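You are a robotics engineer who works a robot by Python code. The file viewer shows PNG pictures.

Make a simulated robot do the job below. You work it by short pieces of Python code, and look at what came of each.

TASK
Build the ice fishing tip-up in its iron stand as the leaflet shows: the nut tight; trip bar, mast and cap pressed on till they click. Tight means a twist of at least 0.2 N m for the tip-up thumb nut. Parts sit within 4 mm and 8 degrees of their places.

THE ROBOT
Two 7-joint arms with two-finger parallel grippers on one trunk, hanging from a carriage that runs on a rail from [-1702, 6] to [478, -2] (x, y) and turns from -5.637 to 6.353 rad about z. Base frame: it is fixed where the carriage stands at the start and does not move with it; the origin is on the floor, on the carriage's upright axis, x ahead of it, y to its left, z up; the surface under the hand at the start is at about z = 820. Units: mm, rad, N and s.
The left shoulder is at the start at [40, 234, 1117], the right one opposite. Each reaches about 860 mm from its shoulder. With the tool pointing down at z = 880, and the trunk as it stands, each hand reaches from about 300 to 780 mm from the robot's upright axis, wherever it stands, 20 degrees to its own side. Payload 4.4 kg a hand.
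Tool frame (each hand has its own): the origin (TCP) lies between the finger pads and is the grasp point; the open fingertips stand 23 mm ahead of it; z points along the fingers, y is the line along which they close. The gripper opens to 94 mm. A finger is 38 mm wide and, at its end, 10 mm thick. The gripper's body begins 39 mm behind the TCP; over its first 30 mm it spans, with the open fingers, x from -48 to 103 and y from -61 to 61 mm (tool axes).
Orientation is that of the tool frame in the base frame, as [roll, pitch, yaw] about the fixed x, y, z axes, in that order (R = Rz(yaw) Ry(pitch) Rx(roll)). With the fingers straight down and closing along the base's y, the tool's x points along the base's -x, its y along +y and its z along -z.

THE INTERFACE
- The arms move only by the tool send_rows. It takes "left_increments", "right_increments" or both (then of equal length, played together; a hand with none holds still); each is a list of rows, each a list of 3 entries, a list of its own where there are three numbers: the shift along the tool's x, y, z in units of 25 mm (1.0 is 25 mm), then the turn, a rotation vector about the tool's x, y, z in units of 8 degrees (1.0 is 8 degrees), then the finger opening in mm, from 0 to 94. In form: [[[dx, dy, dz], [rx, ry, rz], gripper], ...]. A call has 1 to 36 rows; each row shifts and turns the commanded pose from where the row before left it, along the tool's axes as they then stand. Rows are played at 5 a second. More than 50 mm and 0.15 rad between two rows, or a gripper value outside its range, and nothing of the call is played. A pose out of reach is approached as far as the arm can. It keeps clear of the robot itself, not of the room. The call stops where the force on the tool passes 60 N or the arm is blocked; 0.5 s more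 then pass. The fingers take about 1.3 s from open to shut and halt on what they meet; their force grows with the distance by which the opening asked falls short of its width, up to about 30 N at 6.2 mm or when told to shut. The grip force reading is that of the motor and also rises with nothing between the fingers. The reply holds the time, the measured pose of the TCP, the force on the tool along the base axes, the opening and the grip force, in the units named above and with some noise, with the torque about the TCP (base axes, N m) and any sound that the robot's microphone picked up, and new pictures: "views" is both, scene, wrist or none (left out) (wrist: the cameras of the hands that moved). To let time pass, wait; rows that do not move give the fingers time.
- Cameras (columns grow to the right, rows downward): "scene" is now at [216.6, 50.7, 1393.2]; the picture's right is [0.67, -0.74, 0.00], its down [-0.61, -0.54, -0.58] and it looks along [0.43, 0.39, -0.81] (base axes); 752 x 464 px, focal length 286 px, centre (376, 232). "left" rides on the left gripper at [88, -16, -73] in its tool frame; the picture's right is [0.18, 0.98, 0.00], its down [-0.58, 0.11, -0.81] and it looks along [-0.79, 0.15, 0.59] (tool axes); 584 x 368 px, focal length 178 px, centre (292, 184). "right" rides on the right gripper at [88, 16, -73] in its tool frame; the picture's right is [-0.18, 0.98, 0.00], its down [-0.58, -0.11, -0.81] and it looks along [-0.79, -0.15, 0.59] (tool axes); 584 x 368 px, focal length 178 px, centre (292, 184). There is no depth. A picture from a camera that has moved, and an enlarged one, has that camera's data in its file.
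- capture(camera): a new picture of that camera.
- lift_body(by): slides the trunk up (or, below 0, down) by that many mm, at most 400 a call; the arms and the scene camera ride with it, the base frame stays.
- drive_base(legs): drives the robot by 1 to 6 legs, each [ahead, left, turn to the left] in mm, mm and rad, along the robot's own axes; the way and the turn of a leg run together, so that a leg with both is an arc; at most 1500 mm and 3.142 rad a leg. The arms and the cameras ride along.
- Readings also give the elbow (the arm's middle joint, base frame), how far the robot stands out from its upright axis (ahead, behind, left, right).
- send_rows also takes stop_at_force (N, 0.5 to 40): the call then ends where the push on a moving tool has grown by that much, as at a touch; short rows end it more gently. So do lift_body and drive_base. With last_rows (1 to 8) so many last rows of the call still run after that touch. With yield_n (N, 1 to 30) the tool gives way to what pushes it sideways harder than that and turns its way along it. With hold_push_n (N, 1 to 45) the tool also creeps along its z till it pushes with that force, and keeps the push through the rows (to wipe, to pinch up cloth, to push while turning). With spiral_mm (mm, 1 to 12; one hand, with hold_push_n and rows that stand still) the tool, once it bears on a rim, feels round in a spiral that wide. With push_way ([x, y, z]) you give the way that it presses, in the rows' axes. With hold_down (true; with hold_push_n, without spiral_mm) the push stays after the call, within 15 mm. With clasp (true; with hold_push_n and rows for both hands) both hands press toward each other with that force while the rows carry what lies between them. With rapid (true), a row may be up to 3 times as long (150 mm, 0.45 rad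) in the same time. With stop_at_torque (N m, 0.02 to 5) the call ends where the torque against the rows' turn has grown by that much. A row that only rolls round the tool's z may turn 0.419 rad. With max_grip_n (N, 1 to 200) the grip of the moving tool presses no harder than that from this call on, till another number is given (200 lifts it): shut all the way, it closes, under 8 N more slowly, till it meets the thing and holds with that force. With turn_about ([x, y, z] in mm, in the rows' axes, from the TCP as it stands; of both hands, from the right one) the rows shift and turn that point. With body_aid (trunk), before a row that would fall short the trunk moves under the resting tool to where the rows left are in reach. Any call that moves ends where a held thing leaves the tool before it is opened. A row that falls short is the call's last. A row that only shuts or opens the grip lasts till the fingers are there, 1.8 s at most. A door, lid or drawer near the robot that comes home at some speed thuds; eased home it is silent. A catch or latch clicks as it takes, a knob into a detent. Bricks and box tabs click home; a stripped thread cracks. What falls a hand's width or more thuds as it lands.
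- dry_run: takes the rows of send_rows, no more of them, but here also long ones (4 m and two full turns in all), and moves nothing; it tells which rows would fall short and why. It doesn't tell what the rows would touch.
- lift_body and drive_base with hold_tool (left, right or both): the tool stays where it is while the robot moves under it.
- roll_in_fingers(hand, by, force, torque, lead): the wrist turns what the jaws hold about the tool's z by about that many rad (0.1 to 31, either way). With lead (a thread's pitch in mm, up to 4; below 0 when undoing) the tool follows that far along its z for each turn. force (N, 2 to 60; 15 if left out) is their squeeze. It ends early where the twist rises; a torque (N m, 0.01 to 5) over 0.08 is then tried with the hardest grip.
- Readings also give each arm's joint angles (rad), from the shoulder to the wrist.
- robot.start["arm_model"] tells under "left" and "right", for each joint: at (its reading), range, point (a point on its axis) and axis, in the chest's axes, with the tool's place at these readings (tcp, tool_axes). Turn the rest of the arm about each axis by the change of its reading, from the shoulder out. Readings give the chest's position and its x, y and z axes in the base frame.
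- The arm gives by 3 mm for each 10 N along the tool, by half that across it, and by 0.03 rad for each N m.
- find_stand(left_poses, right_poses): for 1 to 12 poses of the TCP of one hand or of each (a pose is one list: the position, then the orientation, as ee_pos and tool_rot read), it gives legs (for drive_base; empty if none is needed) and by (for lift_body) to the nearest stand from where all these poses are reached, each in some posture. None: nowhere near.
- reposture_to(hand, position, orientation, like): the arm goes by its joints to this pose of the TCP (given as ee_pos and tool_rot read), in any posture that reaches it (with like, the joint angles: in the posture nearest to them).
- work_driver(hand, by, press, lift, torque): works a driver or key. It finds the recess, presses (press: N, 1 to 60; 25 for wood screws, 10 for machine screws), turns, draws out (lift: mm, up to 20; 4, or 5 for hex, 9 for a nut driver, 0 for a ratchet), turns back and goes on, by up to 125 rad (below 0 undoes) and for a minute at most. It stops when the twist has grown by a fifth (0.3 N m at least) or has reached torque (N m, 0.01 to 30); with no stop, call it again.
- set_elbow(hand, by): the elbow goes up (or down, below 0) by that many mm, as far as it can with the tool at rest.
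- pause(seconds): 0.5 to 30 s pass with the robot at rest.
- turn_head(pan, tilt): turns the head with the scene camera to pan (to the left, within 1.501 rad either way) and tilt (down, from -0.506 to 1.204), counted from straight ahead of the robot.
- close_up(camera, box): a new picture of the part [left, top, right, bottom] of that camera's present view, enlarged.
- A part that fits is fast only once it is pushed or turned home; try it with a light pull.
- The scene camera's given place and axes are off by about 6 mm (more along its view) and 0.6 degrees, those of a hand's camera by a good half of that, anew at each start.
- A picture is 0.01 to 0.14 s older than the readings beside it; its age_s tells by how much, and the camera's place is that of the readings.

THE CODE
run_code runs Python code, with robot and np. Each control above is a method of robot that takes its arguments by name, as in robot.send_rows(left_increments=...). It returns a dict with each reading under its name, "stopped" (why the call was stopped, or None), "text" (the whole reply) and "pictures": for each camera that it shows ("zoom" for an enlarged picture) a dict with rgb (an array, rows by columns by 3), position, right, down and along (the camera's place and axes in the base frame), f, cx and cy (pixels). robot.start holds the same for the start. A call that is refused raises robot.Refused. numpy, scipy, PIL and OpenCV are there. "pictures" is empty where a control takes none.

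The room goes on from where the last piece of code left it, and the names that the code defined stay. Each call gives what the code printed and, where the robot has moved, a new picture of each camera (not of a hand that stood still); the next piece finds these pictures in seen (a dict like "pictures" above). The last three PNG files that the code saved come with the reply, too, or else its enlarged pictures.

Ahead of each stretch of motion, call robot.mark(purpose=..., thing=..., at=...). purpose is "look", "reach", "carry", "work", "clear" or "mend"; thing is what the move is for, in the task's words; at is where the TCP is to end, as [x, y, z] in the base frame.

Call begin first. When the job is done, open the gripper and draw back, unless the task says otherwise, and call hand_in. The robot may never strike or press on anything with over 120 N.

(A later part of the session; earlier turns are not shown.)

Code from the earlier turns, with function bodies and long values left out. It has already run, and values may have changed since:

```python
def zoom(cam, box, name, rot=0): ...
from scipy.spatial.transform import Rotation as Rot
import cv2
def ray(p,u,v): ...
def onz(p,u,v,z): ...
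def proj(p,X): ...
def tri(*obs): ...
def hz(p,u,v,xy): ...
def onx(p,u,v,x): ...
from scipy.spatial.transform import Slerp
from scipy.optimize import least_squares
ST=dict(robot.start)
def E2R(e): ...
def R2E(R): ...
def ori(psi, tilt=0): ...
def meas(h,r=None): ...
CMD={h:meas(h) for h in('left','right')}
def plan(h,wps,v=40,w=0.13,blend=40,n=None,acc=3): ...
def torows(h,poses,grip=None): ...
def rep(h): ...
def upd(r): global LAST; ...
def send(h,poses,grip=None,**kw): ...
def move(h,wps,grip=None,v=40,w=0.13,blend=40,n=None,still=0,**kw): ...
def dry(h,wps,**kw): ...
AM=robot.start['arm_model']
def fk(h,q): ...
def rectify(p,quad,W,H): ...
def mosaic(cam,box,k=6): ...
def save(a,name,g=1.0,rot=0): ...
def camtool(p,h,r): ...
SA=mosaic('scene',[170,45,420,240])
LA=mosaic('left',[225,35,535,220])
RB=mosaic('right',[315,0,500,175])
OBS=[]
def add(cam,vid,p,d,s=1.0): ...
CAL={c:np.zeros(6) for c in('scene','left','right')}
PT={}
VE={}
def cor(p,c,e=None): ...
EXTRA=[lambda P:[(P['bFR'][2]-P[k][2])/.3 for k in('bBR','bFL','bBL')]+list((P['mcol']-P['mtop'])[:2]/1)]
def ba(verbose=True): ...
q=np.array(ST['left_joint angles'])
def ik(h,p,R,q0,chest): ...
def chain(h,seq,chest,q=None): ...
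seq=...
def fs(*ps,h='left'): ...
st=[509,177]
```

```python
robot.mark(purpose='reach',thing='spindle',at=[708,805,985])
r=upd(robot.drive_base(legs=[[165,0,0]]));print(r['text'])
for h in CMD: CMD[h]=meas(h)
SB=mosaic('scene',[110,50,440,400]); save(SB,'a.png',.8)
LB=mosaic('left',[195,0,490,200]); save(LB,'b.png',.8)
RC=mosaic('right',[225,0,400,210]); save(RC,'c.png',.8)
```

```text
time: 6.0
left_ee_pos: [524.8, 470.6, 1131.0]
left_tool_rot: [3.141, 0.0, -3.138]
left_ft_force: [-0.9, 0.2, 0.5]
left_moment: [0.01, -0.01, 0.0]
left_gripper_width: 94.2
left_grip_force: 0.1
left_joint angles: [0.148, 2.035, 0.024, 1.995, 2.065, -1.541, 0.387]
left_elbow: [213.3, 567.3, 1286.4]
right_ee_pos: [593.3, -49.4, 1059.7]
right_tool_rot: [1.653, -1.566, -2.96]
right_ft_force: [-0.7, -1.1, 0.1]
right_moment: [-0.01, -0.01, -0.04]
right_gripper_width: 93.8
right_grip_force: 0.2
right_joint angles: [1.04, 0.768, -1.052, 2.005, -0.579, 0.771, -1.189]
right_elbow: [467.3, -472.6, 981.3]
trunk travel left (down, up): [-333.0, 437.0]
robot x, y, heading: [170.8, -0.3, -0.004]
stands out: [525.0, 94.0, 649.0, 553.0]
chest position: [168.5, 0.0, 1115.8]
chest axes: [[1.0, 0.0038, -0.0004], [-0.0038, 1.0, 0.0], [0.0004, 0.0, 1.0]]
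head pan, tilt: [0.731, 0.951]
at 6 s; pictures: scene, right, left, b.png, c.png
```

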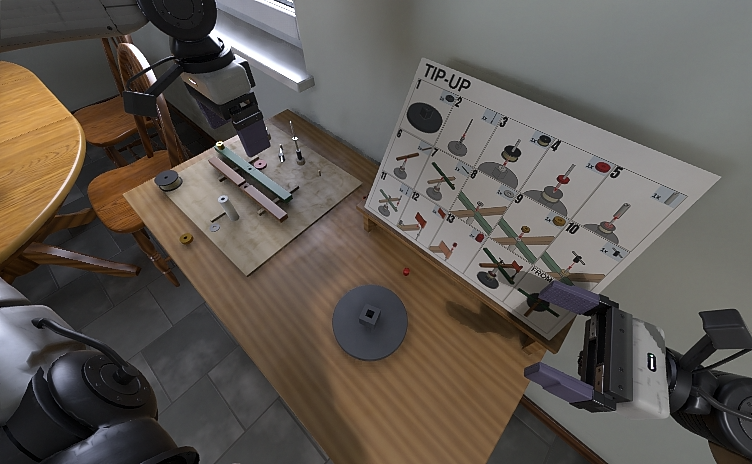

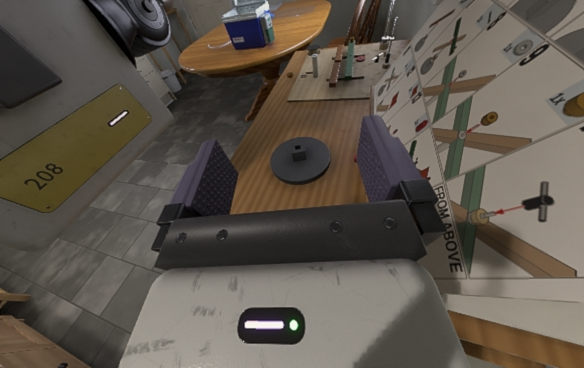

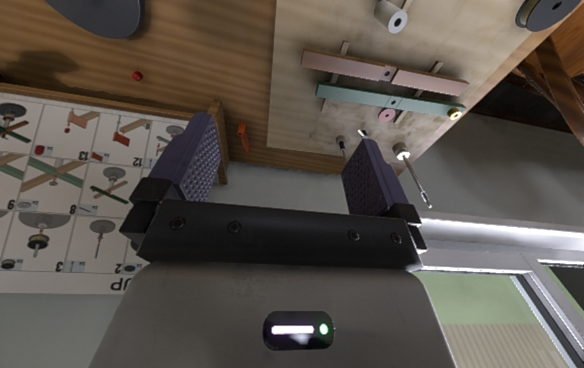

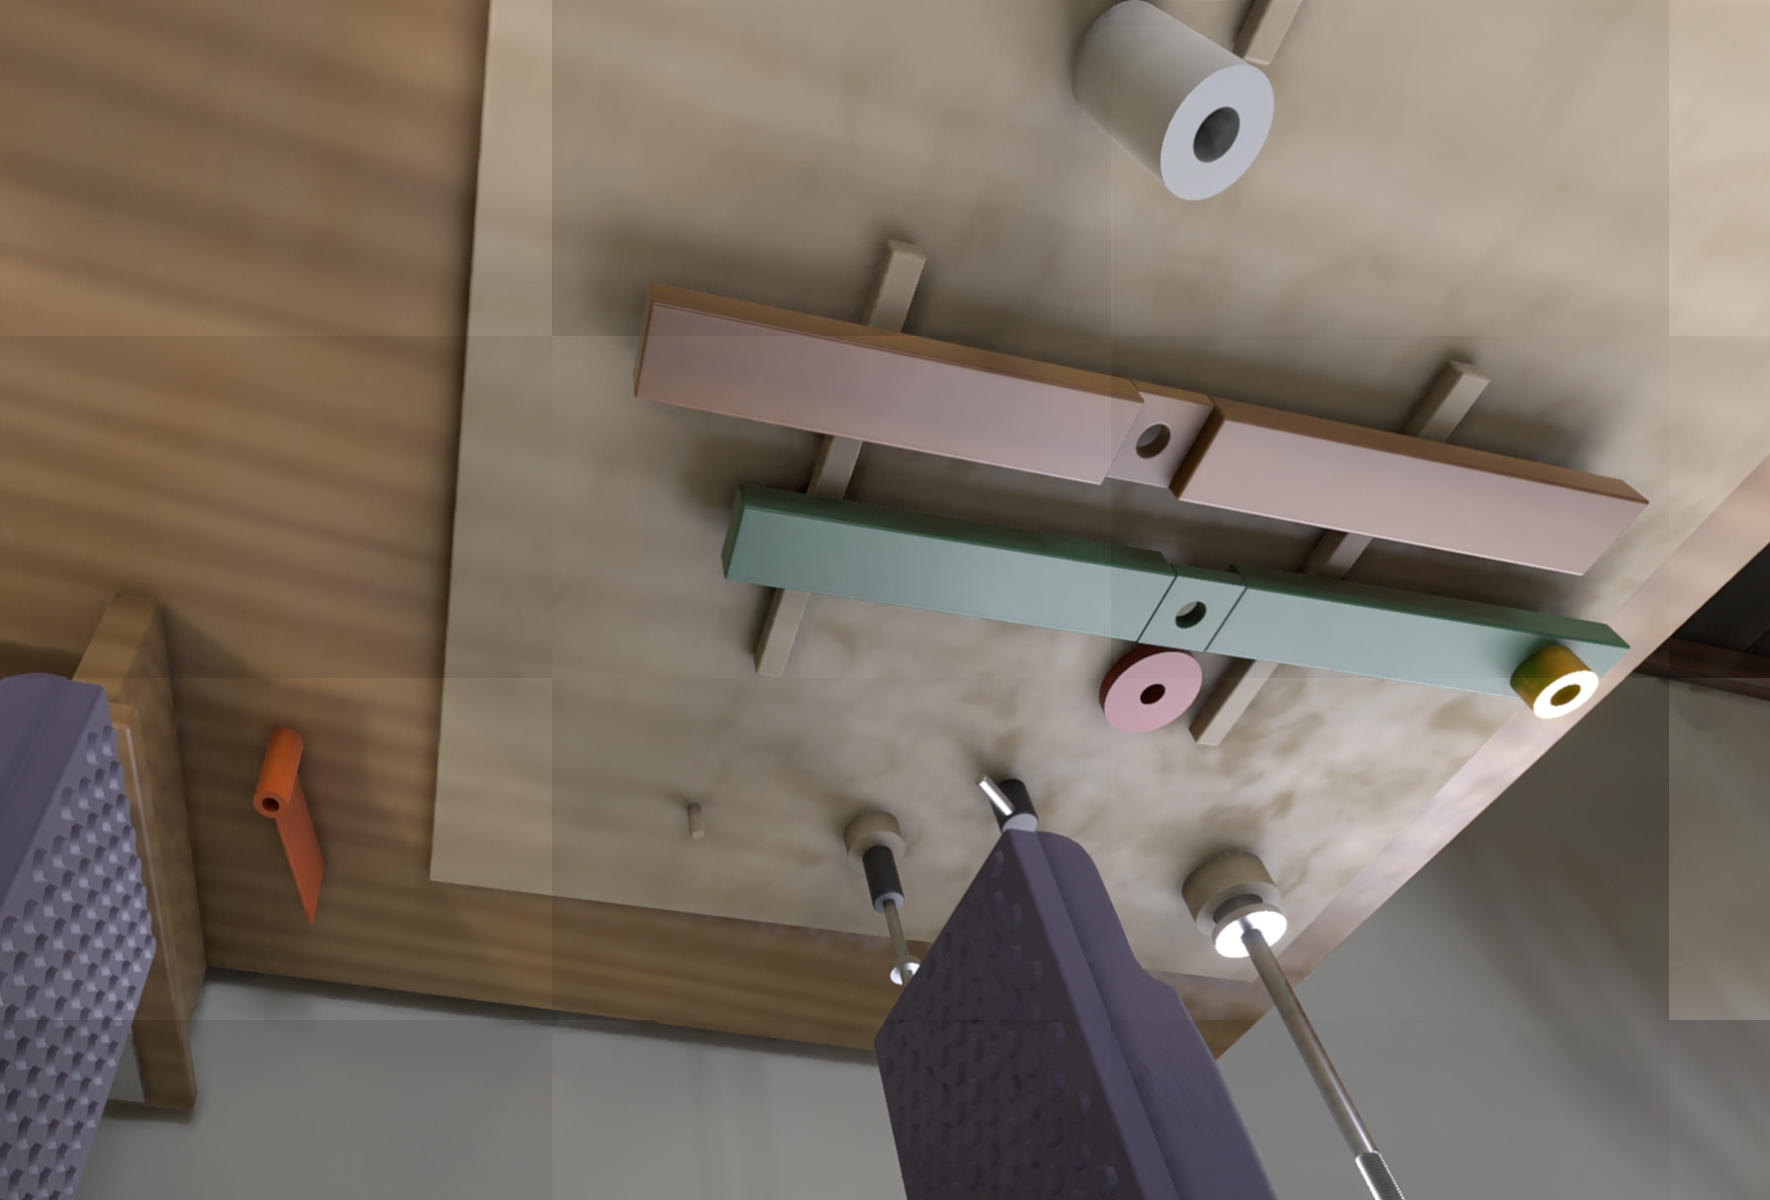

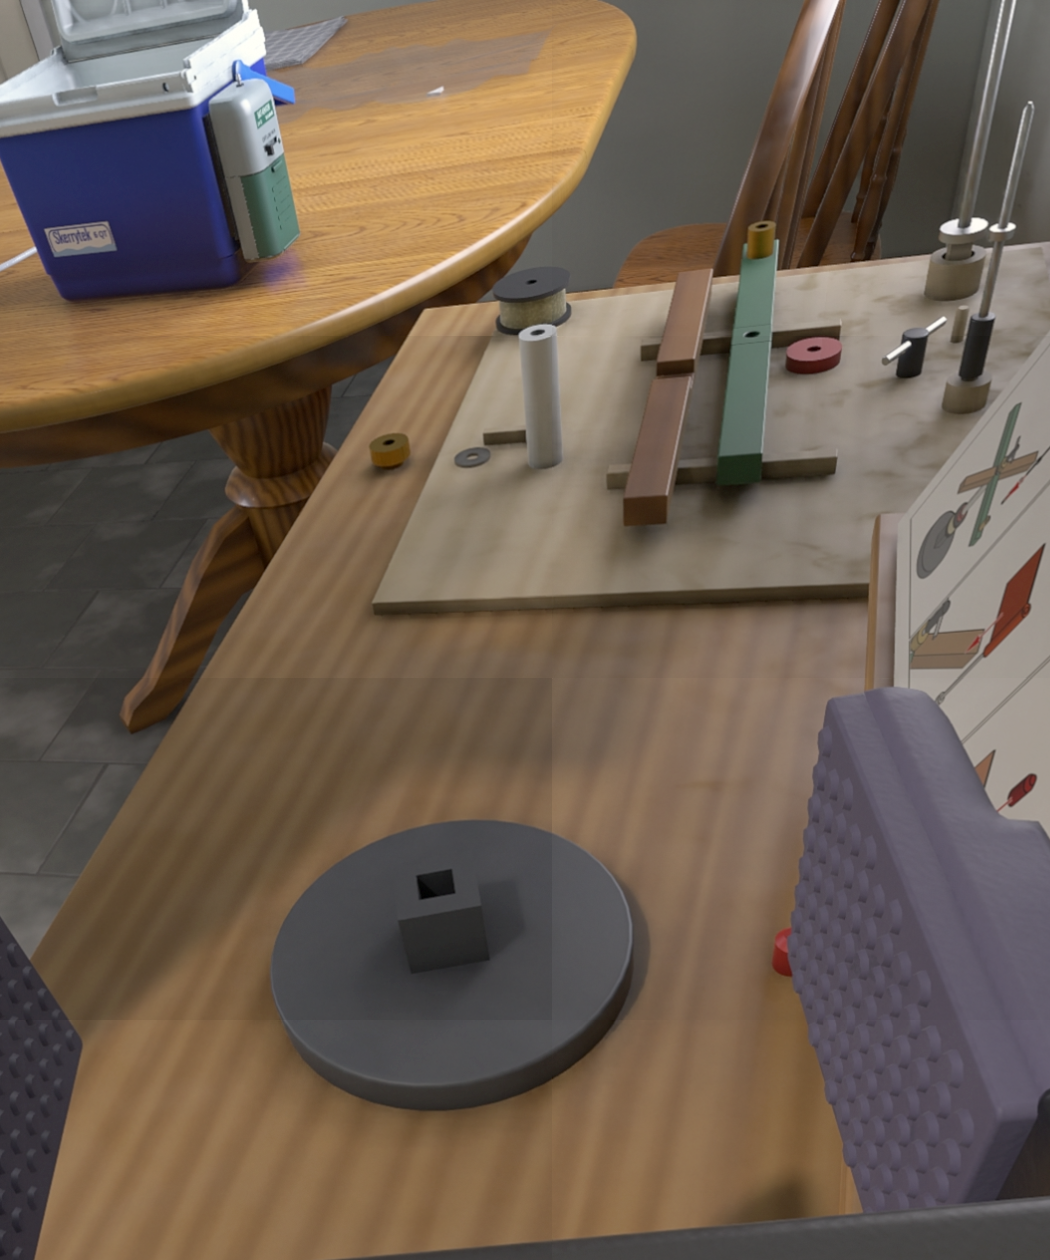

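View /workdir/runs/start0/a.png

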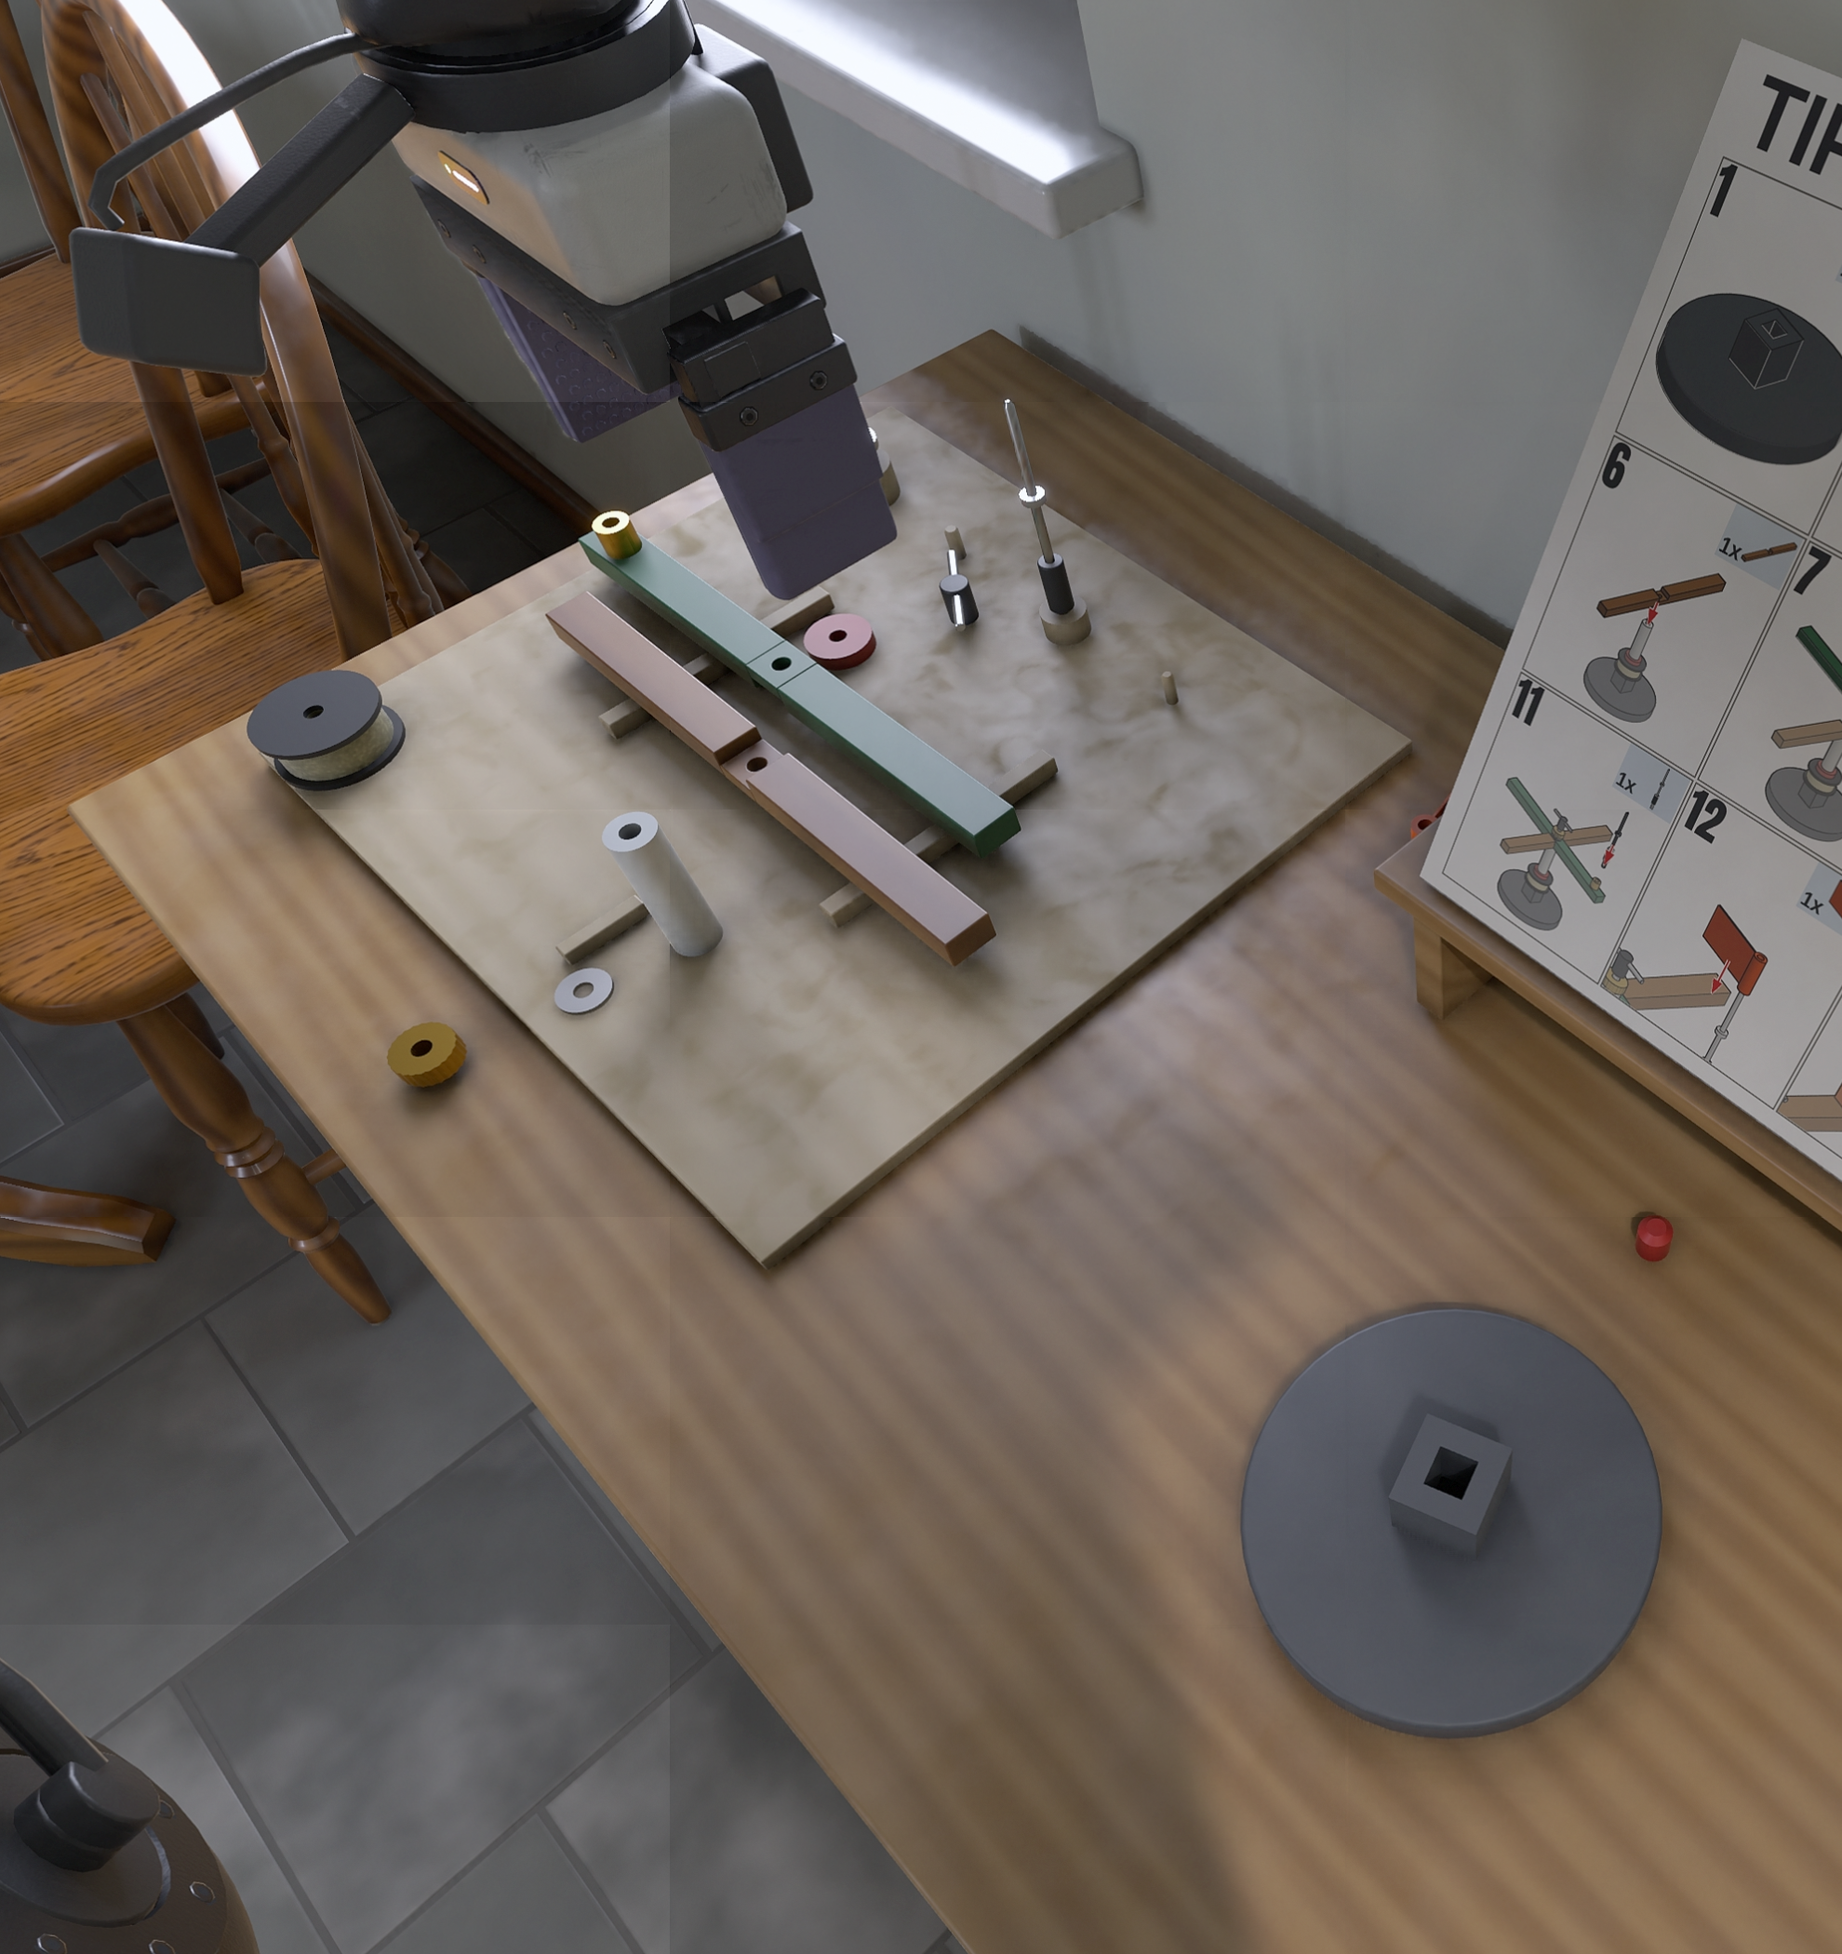

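```python
print(LB['position']-LA['position'],RC['position']-RB['position'],SB['position']-SA['position'])
print(LB['along']-LA['along'],RC['along']-RB['along'],SB['along']-SA['along'])
print(camtool(LB,'left',ST),camtool(RC,'right',ST))
k=1980/1874
d=dict(nut=(428.5,1066.5),washer=(593.5,1007),tube=(641,846),spool=(318.5,724),brownhole=(770,777.5),greenhole=(794.5,675.5),red=(852.5,647),brass=(621,531.5),mcol=(1049,501),mtop=(1025,409),peg=(1188,686),peg2=(968,538),trip=(971,594),bFR=(776,1282),bBR=(1436,754),brF=(964,959),brB=(1006,929),grF=(992,850),grB=(1031,822),cap=(1684,1247),k1=(1465,1471),k2=(1503.5,1487),k3=(1487.5,1525.5),k4=(1448,1509),brF2=(555,626),brB2=(595,602),grF2=(589,549))
add('scene','s1',SB,{n:(u*k,v*k) for n,(u,v) in d.items()})
add('left','l1',LB,dict(tube=(1216.5,134),brownhole=(1153,441),greenhole=(1190.5,614.5),red=(1153,693.5),brass=(1565.5,695),scol=(1251,934),peg=(697,834),bBR=(430,880),flag=(270,804),brF=(655,304),brB=(637,397),grF=(745,505),grB=(727,579),brF2=(1649,502),brB2=(1583,575),grF2=(1630,647),mcol=(905,973)))
add('right','r2',RC,dict(nut=(389,442),washer=(472,456),tube=(537.5,332),spool=(531.5,282),greenhole=(752,334.5),red=(814.5,348.5),brass=(762,226.5),mcol=(1003,228),mtop=(1030,103),scol=(964,226),trip=(915,333),bFR=(372,604),brF=(624,499),brB=(667,496),grF=(719,457),grB=(762,454),k1=(451,870),k2=(455,894),k3=(420,899),k4=(416.5,875),brF2=(679,271),brB2=(712,269)))
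ba()
LB2=mosaic('left',[385,135,445,215]); save(LB2,'a.png',.8)
print(proj(cor(LB2,'left'),[*PT['scol'][:2],1015]))
```

```text
[166.8   1.    0.1] [168.8   1.2  -0.6] [168.2   0.2  -0.1]
[0.     0.0012 0.0003] [-0.0011 -0.0019 -0.0008] [-0.0017  0.0016 -0.0001]
(array([ 87.5555, -15.2432, -71.409 ]), array([[ 0.1846, -0.5809, -0.7927],
       [ 0.9829,  0.1114,  0.1472],
       [ 0.0029, -0.8062,  0.5915]])) (array([ 87.0975,  15.6971, -72.3192]), array([[-0.1836, -0.5818, -0.7924],
       [ 0.983 , -0.1088, -0.1478],
       [-0.0001, -0.806 ,  0.5918]]))
scene [-2.1954  2.3479 -9.6338 -0.0071  0.0057 -0.0054] +- [1.2193 1.32   2.303  0.002  0.002  0.002 ]
left [ 2.7189  0.6758 -0.2915  0.0041  0.0013  0.0038] +- [1.6131 1.0313 1.8977 0.0019 0.002  0.0021]
right [ 0.0172  0.0125 -2.7435 -0.0025  0.0021 -0.0008] +- [1.6354 0.9118 1.5726 0.0021 0.0019 0.0018]
rms 0.6612975987041472 [('s0', 'grF', array([-0.4,  3.1])), ('r1', 'brF', array([2.9, 0.3])), ('l1', 'mcol', array([2.3, 0.2]))]
bBL [767.7 870.7 827.6] [2.3 3.1 1.4]
bBR [776.9 452.2 827.5] [1.7 1.7 1.4]
bFL [389.  862.8 827.5] [1.8 2.8 1.4]
bFR [399.  443.8 827.5] [1.4 1.7 1.4]
brB [558.9 497.7 852.8] [1.4 1.7 1.4]
brB2 [551.1 816.8 852.9] [1.8 2.6 1.9]
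brF [536.  497.1 853.2] [1.4 1.7 1.4]
brF2 [527.8 814.8 853.8] [1.8 2.7 2. ]
brass [582.4 833.1 869.1] [1.8 2.4 1.7]
brownhole [543.5 656.7 845.4] [1.6 2.  1.6]
cap [644.8 192.  833.7] [1.4 1.6 1.5]
flag [719.7 388.6 860.9] [1.6 1.6 1.4]
grB [605.3 539.1 852.8] [1.5 1.8 1.4]
grF [582.1 537.5 853.8] [1.5 1.8 1.4]
grF2 [569.9 857.4 852.2] [2.1 4.1 3.1]
greenhole [587.5 697.7 853.3] [1.7 2.1 1.6]
k1 [513.7 185.8 865.8] [1.2 1.5 1.3]
k2 [518.3 172.4 866.2] [1.2 1.5 1.3]
k3 [505.3 168.  865.5] [1.2 1.5 1.3]
k4 [500.7 181.6 865.4] [1.2 1.5 1.3]
mcol [714.3 641.2 911.9] [1.7 2.  1.4]
mtop [714.3 641.2 961.7] [1.7 2.  1.4]
nut [358.  631.1 833.9] [1.5 2.  1.7]
peg [715.9 560.8 844.6] [1.6 1.9 1.4]
peg2 [712.7 732.1 843.5] [2.  2.6 1.8]
red [626.1 716.1 835. ] [1.7 2.2 1.6]
scol [710.1 811.1 862.1] [1.9 2.5 1.7]
spool [418.1 836.  851.4] [1.8 2.6 1.9]
trip [683.8 689.4 848.6] [1.7 2.1 1.5]
tube [470.6 603.3 899.2] [1.5 1.9 1.4]
washer [420.3 612.5 829.9] [1.5 2.  1.6]
l0 [ 0.1438  0.0692  0.1098 -0.0005 -0.0006  0.0006]
l1 [-0.0981 -0.0565 -0.1115  0.0007  0.0007 -0.0004]
r0 [-0.0214 -0.016   0.0086  0.      0.0002 -0.0002]
r1 [ 0.0581  0.0507 -0.0059 -0.0005  0.0001  0.0003]
r2 [-0.0362 -0.0343 -0.0173  0.0003 -0.0002 -0.0002]
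s0 [ 0.0092  0.0112  0.0064  0.     -0.     -0.0002]
s1 [-0.0211  0.0015 -0.018  -0.0001  0.0001  0.0001]
[272.3018 426.6203]
at 6 s; pictures: a.png
```

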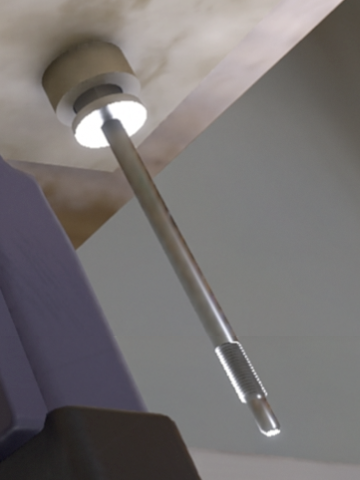

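```python
add('left','l1',LB2,dict(stop=(271.5,431)));add('scene','s0',SA,dict(stop=(741,66)))
print(tri((cor(LB2,'left',VE['l1']),271.5,431),(cor(SA,'scene'),741,66)))
CH=np.array([168,0,1116.])
q0=np.array(ST['left_joint angles'])
for g in ([1.2,1.0,-1.2,1.5,-1.2,.7,0],[0.8,0.9,-0.8,1.5,-0.5,.7,-0.5]):
    q1,e=ik('left',np.array([640,700,1080.]),ori(60,60),np.array(g),CH);print(q1,e)
    for s in np.linspace(0,1,7):
        t,R,pts=fk('left',q0+(q1-q0)*s);print((t+CH).round(),(pts[3]+CH).round())
```

```text
(array([ 711.0069,  811.7661, 1015.6386]), [0.1, 0.1])
[ 1.2646  1.5477 -1.1315  1.7364 -2.5483  1.3525  1.2823] 0.0158846074152317
[ 526.  471. 1131.] [ 214.  569. 1287.]
[ 617.  579. 1169.] [ 193.  584. 1254.]
[ 658.  608. 1244.] [ 183.  595. 1218.]
[ 668.  563. 1248.] [ 185.  603. 1183.]
[ 671.  538. 1161.] [ 198.  608. 1153.]
[ 666.  601. 1070.] [ 220.  610. 1131.]
[ 640.  700. 1080.] [ 247.  608. 1118.]
[-0.08    1.7398  0.0416  1.7366 -2.4486  1.2326  1.4481] 0.041911263819217455
[ 526.  471. 1131.] [ 214.  569. 1287.]
[ 639.  549. 1164.] [ 222.  577. 1270.]
[ 702.  552. 1236.] [ 229.  584. 1253.]
[ 716.  500. 1243.] [ 235.  590. 1235.]
[ 706.  488. 1161.] [ 240.  595. 1216.]
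[ 683.  574. 1075.] [ 243.  600. 1197.]
[ 640.  700. 1080.] [ 244.  603. 1178.]
at 6 s; pictures: none, as the robot has not moved
```

```python
SP=np.array([710.5,811.3]);K=np.mean([PT['k%d'%i] for i in(1,2,3,4)],0);print(K)
def fast(h,wps,n=6):
    ps=[];p,R=CMD[h]
    for q,Q in wps:
        sl=Slerp([0,1],Rot.from_matrix([R,Q]));q=np.array(q,float)
        ps+=[(p+(q-p)*s,sl(s).as_matrix()) for s in np.linspace(0,1,n+1)[1:]];p,R=q,Q
    print(robot.dry_run(**{h+'_increments':torows(h,ps)})['text'])
for psi,t in((60,55),(70,55),(55,45)):
    fast('left',[([680,760,1020],ori(psi,t)),([*SP,985],ori(psi,t)),([*SP,1080],ori(psi,t)),([560,500,1100],ori(psi+100,t)),([*K[:2],1040],ori(psi+198,t)),([*K[:2],990],ori(psi+198,t))])
```

```text
[509.519  176.9286 865.7363]
every row is in reach
every row is in reach
every row is in reach
at 6 s; pictures: scene
```

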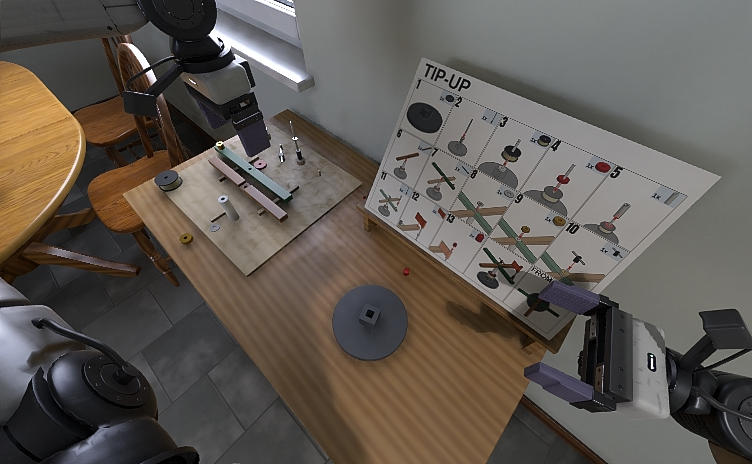

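```python
Rs=ori(60,55);g=np.array([*SP,985])
robot.mark(purpose='reach',thing='spindle',at=g.tolist())
r=move('left',[(g-65*Rs[:,2],Rs)],grip=lambda i,n:94-(94-56)*(i+1)/n)
LC=mosaic('left',[150,60,440,230]); save(LC,'a.png',.8)
c=cor(LC,'left');print({n:proj(c,X).round().tolist() for n,X in PT.items() if 0<proj(c,X)[0]<1740 and 0<proj(c,X)[1]<1020})
print(camtool(LC,'left',ST))
```

```text
left t 10.6 pos [ 683.2  766.5 1022.2] err [-0.7  1.3 -0.1] rot err [-0.05 -0.22  0.25] F [0.8, -0.2, 0.8] M [0.0, 0.01, 0.0] w 57.7 gf 0.1 q [-0.59  2.06  0.02  1.35  1.   -0.73 -1.54] stop None {"left joints allow a turn about the tool's z of": [2.094, -4.887]}
{'bBL': [853.0, 297.0], 'brass': [225.0, 643.0], 'peg2': [882.0, 805.0], 'red': [617.0, 986.0], 'scol': [764.0, 532.0], 'trip': [853.0, 992.0], 'brB2': [155.0, 761.0], 'brF2': [59.0, 808.0], 'grF2': [161.0, 579.0]}
(array([ 88.4004, -15.2601, -72.2733]), array([[ 0.1836, -0.5796, -0.794 ],
       [ 0.983 ,  0.108 ,  0.1484],
       [-0.0003, -0.8077,  0.5895]]))
at 11 s; pictures: scene, left, a.png
```

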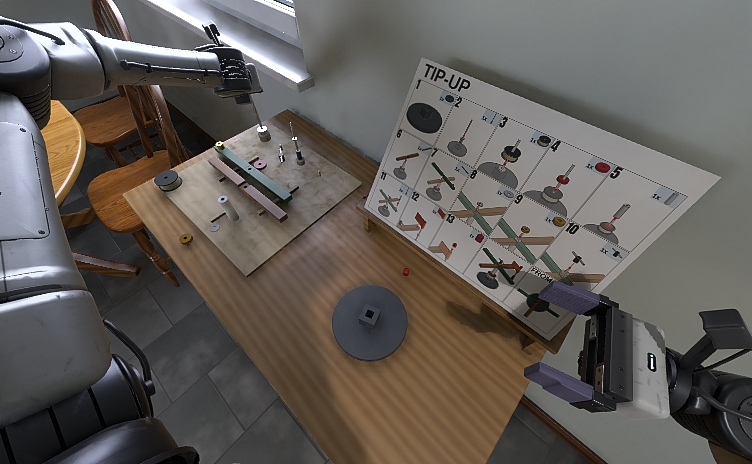

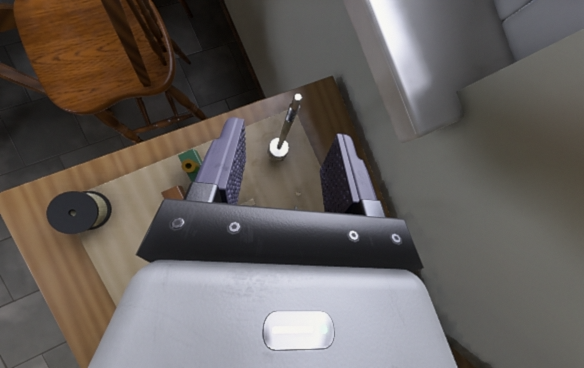

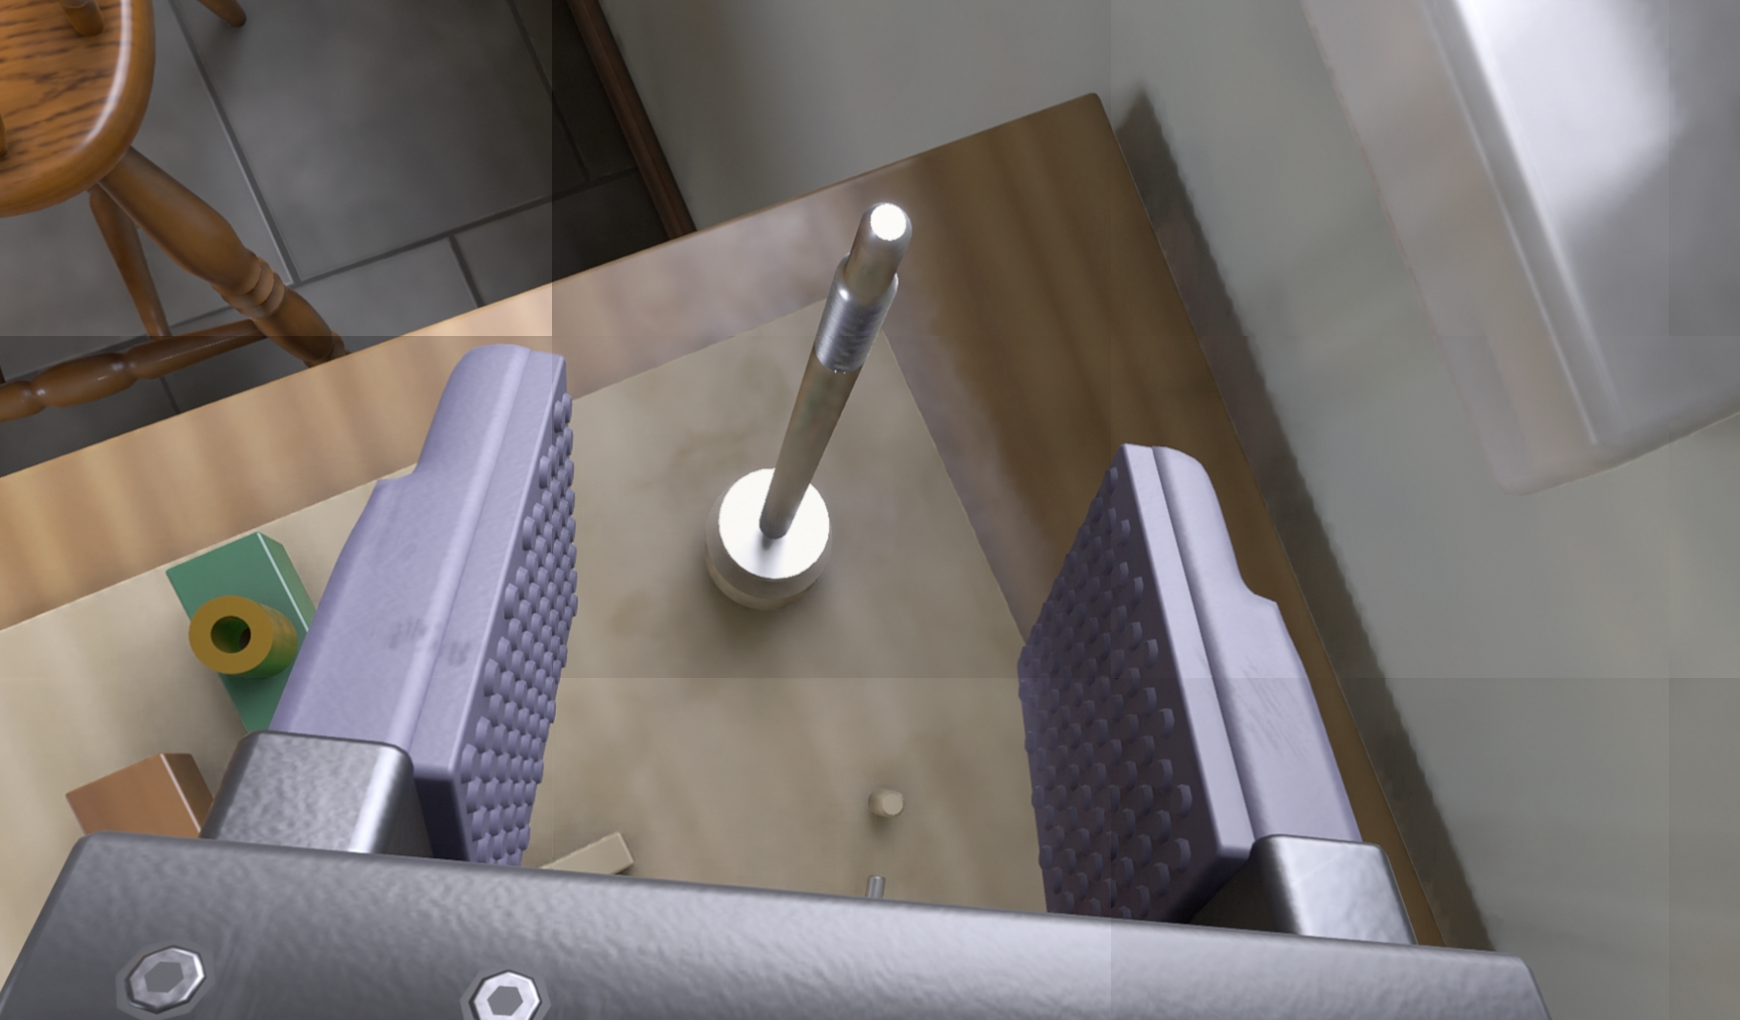

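```python
LC2=mosaic('left',[40,180,420,260]); save(LC2,'a.png',.8)
SC=mosaic('scene',[225,70,300,150]); save(cv2.resize(SC['rgb'],None,fx=2,fy=2,interpolation=cv2.INTER_CUBIC),'b.png',.8)
```

```text
at 11 s; pictures: b.png
```

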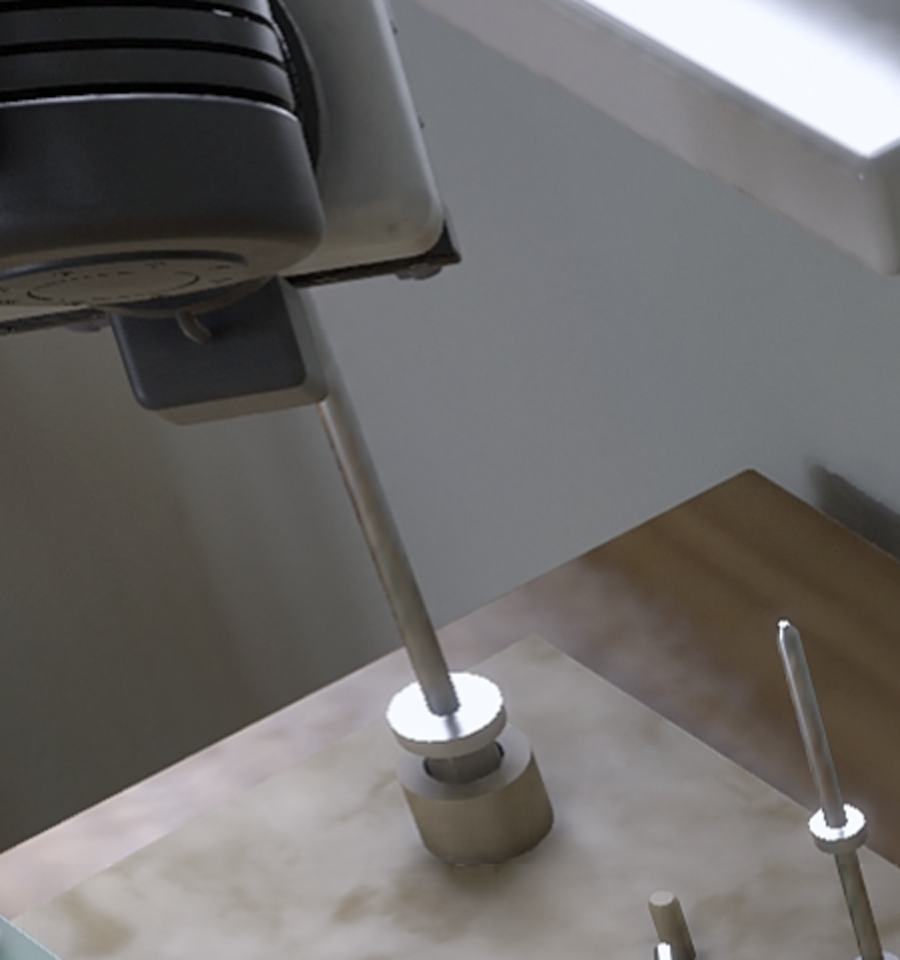

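```python
save(np.vstack([LC2['rgb'][:,:1140],LC2['rgb'][:,1140:]]),'a.png',.8)
```

```text
at 11 s; pictures: a.png
```

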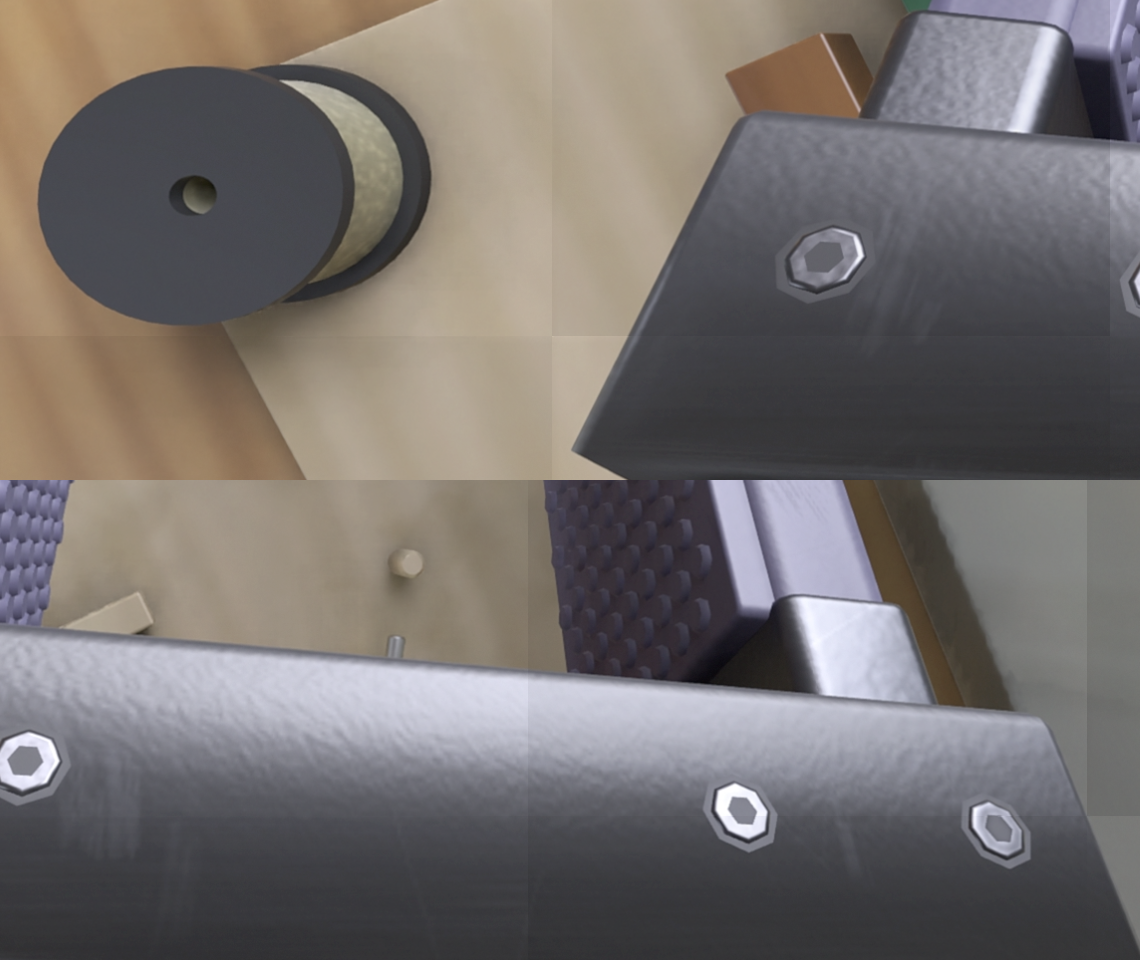

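```python
def toolcam(p,h):
    s=1 if h=='left' else -1;q={k:v for k,v in p.items() if k!='rgb'}
    q['position']=np.array([88,-16.3*s,-72.5]);r=np.array([.1844*s,.98285,0]);a=np.array([-.7927,.14872*s,.5912]);a/=np.linalg.norm(a)
    q['right'],q['along'],q['down']=r,a,np.cross(a,r);return q
add('left','l2',LC,dict(stop=(888,221.5),scol=(774.5,523),brass=(231,634.5),peg2=(890,803),brB2=(161,755),brF2=(66,796),grF2=(166,572)))
add('left','l2',LC2,dict(spool=(193,195)))
add('scene','s1',SC,dict(scol=(445.5/2,708/2),bBL=(534/2,632/2)))
add('left','lt',toolcam(LC2,'left'),dict(tA=(824,258),tB=(1166,281),tC=(1882,331),tD=(2138.5,348.5)))
add('left','lt',toolcam(LC,'left'),dict(tE=(563,355),tF=(1124,444)),2)
add('left','lt',toolcam(LB,'left'),dict(tG=(104,686),tH=(1005,830)),2)
TP=dict(tA=[28,-45,-47],tB=[28,-25,-47],tC=[28,25,-47],tD=[28,45,-47],tE=[17,-29,22],tF=[17,29,22],tG=[17,-48,22],tH=[17,48,22])
m=np.array([1,-1,1])
EXTRA=[EXTRA[0],lambda P:list(np.concatenate([(P[a]-P[b]*m)/.05 for a,b in(('tA','tD'),('tB','tC'),('tE','tF'),('tG','tH'))]))+list((P['tH']-P['tF']-[0,19,0])/[.05,.4,.05])+[(P['tF'][2]-22)/1.5]]
def ba(verbose=True):
    names=sorted({o[3] for o in OBS});vids=sorted({o[1] for o in OBS});cams=list(CAL)
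    names=[n for n in names if n in TP or len({o[1] for o in OBS if o[3]==n})>1];ob=[o for o in OBS if o[3] in names]
    x0=np.r_[np.concatenate([CAL[c] for c in cams]),np.zeros(6*len(vids)),np.concatenate([PT[n] if n in PT else TP[n] if n in TP else tri(*[(cor(o[2],o[0]),o[4],o[5]) for o in ob if o[3]==n])[0] for n in names])]
    pri={'scene':np.r_[4,4,8,[.007]*3],'left':np.r_[2.2,2.2,4,[.004]*3],'right':np.r_[2.2,2.2,4,[.004]*3]}
    def un(x): return {c:x[6*i:6*i+6] for i,c in enumerate(cams)},{v:x[18+6*i:24+6*i] for i,v in enumerate(vids)},dict(zip(names,x[18+6*len(vids):].reshape(-1,3)))
    def f(x):
        C,V,P=un(x);r=[];cache={}
        for c,vid,p,n,u,v,s in ob:
            if id(p) not in cache: cache[id(p)]=cor(p,C[c],V[vid])
            r+=list((proj(cache[id(p)],P[n])-[u,v])/s)
        for c in cams:r+=list(C[c]/pri[c])
        for v in vids:r+=list(V[v]/(np.r_[[.3]*3,[.0007]*3] if v[1]=='t' else np.r_[[.5]*3,[.0012]*3]))
        for e in EXTRA:r+=list(e(P))
        return np.array(r)
    s=least_squares(f,x0,x_scale='jac',loss='soft_l1',f_scale=2,max_nfev=15);C,V,P=un(s.x);CAL.update(C);PT.update(P);VE.update(V)
    sd=un(np.sqrt(np.diag(np.linalg.inv(s.jac.T@s.jac))))
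    for c in cams:print(c,C[c],'+-',sd[0][c])
    e=s.fun[:2*len(ob)].reshape(-1,2);print('rms',np.sqrt((e**2).mean()),[(o[1],o[3],x.round(1)) for o,x in zip(ob,e) if np.abs(x).max()>2])
    if verbose:
        print({n:P[n].round(1).tolist() for n in names})
        for v in vids: print(v,V[v])
ba()
```

```text
scene [-2.1396  2.3513 -9.949  -0.0071  0.0058 -0.0051] +- [1.078  1.1639 2.2137 0.0017 0.0017 0.0016]
left [ 2.7031  0.3735 -0.7794  0.003   0.0014  0.0033] +- [0.7806 0.886  1.6785 0.0018 0.0014 0.0011]
right [-0.11    0.1211 -2.9226 -0.0023  0.0022 -0.0006] +- [1.2886 0.8914 1.4569 0.0015 0.0016 0.0017]
rms 3.7692108744718564 [('s0', 'grF', array([-0.5,  3.1])), ('r1', 'brF', array([2.7, 0.3])), ('l1', 'mcol', array([2.2, 0.1])), ('lt', 'tC', array([-2.1, -1.1])), ('lt', 'tD', array([-3.4, -1.1])), ('lt', 'tE', array([ 9.2, 34.2])), ('lt', 'tF', array([-11.9,  28.3])), ('lt', 'tG', array([11.3, 35. ])), ('lt', 'tH', array([-11.5,  26.5]))]
{'bBL': [768.4, 871.1, 827.7], 'bBR': [777.2, 452.2, 827.6], 'bFL': [389.2, 863.1, 827.6], 'bFR': [399.0, 443.8, 827.6], 'brB': [559.0, 497.7, 852.9], 'brB2': [551.5, 817.0, 853.0], 'brF': [536.1, 497.1, 853.4], 'brF2': [528.4, 816.2, 853.0], 'brass': [582.8, 833.7, 869.1], 'brownhole': [543.7, 656.8, 845.5], 'cap': [644.9, 191.9, 833.6], 'flag': [719.9, 388.5, 861.1], 'grB': [605.5, 539.1, 852.9], 'grF': [582.2, 537.6, 853.9], 'grF2': [570.1, 857.6, 852.5], 'greenhole': [587.8, 697.9, 853.4], 'k1': [513.7, 185.7, 865.9], 'k2': [518.3, 172.3, 866.2], 'k3': [505.3, 167.9, 865.5], 'k4': [500.7, 181.5, 865.4], 'mcol': [714.7, 641.3, 912.1], 'mtop': [714.6, 641.3, 961.9], 'nut': [358.0, 631.2, 834.1], 'peg': [716.2, 560.8, 844.7], 'peg2': [713.1, 731.7, 843.9], 'red': [626.4, 716.2, 835.2], 'scol': [711.3, 812.2, 861.7], 'spool':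 [418.1, 836.0, 851.9], 'stop': [712.8, 813.5, 1015.0], 'tA': [27.2, -44.0, -47.2], 'tB': [27.4, -24.0, -47.2], 'tC': [27.4, 24.0, -47.2], 'tD': [27.2, 44.0, -47.2], 'tE': [17.3, -29.5, 22.2], 'tF': [17.3, 29.5, 22.2], 'tG': [17.3, -48.5, 22.2], 'tH': [17.3, 48.5, 22.1], 'trip': [684.2, 689.6, 848.7], 'tube': [470.7, 603.4, 899.4], 'washer': [420.4, 612.6, 830.0]}
l0 [ 0.1149  0.2041  0.2863 -0.0003 -0.0006  0.0014]
l1 [-0.0773  0.0322  0.0093  0.0004  0.0004  0.0005]
l2 [-1.2509  0.3306  0.6829 -0.0013 -0.0004 -0.0031]
lt [ 0.1529 -2.3462 -4.3992 -0.0018  0.0005 -0.0005]
r0 [-0.0809 -0.0104  0.0556 -0.      0.0002 -0.0002]
r1 [ 0.0201  0.1627 -0.0493 -0.0002  0.0002  0.0004]
r2 [-0.1074 -0.0258 -0.1885  0.0004 -0.0001 -0.0001]
s0 [-0.0042  0.0041 -0.0825  0.0001 -0.      0.0001]
s1 [ 0.0567  0.0107 -0.0847 -0.      0.0001  0.0002]
at 11 s; pictures: none, as the robot has not moved
```

```python
_ls=least_squares
def least_squares(*a,**k):
    k.pop('loss',None);k.pop('f_scale',None);return _ls(*a,**k)
ba()
```

```text
scene [-1.7077  1.74   -8.707  -0.0069  0.0059 -0.0038] +- [0.9538 1.01   1.7973 0.0015 0.0015 0.0014]
left [2.6433 2.0279 0.9526 0.0048 0.0003 0.004 ] +- [0.376  0.7731 1.2378 0.0017 0.0012 0.001 ]
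right [ 0.4078  0.122  -2.1733 -0.0018  0.0029  0.0002] +- [1.0865 0.8091 1.2167 0.0014 0.0015 0.0015]
rms 0.634195186643563 [('s0', 'grF', array([-0.5,  3. ])), ('r1', 'brF', array([2.8, 0.2]))]
{'bBL': [769.9, 870.6, 827.9], 'bBR': [777.9, 451.9, 827.7], 'bFL': [391.1, 863.2, 827.7], 'bFR': [400.3, 444.1, 827.8], 'brB': [560.2, 497.7, 853.0], 'brB2': [552.9, 816.3, 853.5], 'brF': [537.3, 497.2, 853.5], 'brF2': [529.9, 815.7, 853.4], 'brass': [584.1, 832.8, 869.6], 'brownhole': [545.1, 656.7, 845.7], 'cap': [645.6, 192.2, 833.7], 'flag': [720.8, 388.4, 861.0], 'grB': [606.7, 539.0, 853.1], 'grF': [583.4, 537.5, 854.1], 'grF2': [571.5, 856.7, 853.1], 'greenhole': [589.1, 697.6, 853.6], 'k1': [514.6, 186.1, 866.0], 'k2': [519.1, 172.6, 866.4], 'k3': [506.1, 168.3, 865.8], 'k4': [501.6, 181.9, 865.6], 'mcol': [715.7, 640.7, 912.2], 'mtop': [715.7, 640.7, 962.0], 'nut': [359.7, 631.5, 834.2], 'peg': [717.2, 560.5, 844.8], 'peg2': [713.7, 730.9, 844.4], 'red': [627.7, 715.9, 835.4], 'scol': [712.1, 810.9, 862.3], 'spool': [419.9, 835.8, 852.1], 'stop': [712.7, 811.3, 1016.0], 'tA': [25.5, -40.4, -48.8], 'tB': [25.5, -22.2, -48.8], 'tC': [25.5, 22.2, -48.8], 'tD': [25.5, 40.4, -48.8], 'tE': [17.9, -30.3, 23.6], 'tF': [17.9, 30.3, 23.6], 'tG': [17.9, -48.8, 23.6], 'tH': [17.9, 48.8, 23.6], 'trip': [685.3, 689.2, 848.9], 'tube': [472.2, 603.5, 899.4], 'washer': [421.9, 612.7, 830.2]}
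l0 [ 0.424  -0.0051  0.0941 -0.0005 -0.0009  0.0016]
l1 [-0.1809 -0.1526 -0.2263  0.0009  0.0007  0.0004]
l2 [-0.2766  0.101   0.2259 -0.0001 -0.     -0.0003]
lt [ 0.0612  0.0581 -0.0283  0.      0.0001 -0.0005]
r0 [-0.1971  0.1943  0.2521 -0.0006 -0.     -0.0003]
r1 [ 0.293  -0.0651 -0.1377 -0.0002  0.0003  0.0003]
r2 [-0.0749 -0.1229 -0.1483  0.0006 -0.     -0.    ]
s0 [-0.0312 -0.0052  0.0467  0.0001  0.     -0.0002]
s1 [ 0.0045  0.0324 -0.0807 -0.0003  0.0001  0.0001]
at 11 s; pictures: none, as the robot has not moved
```

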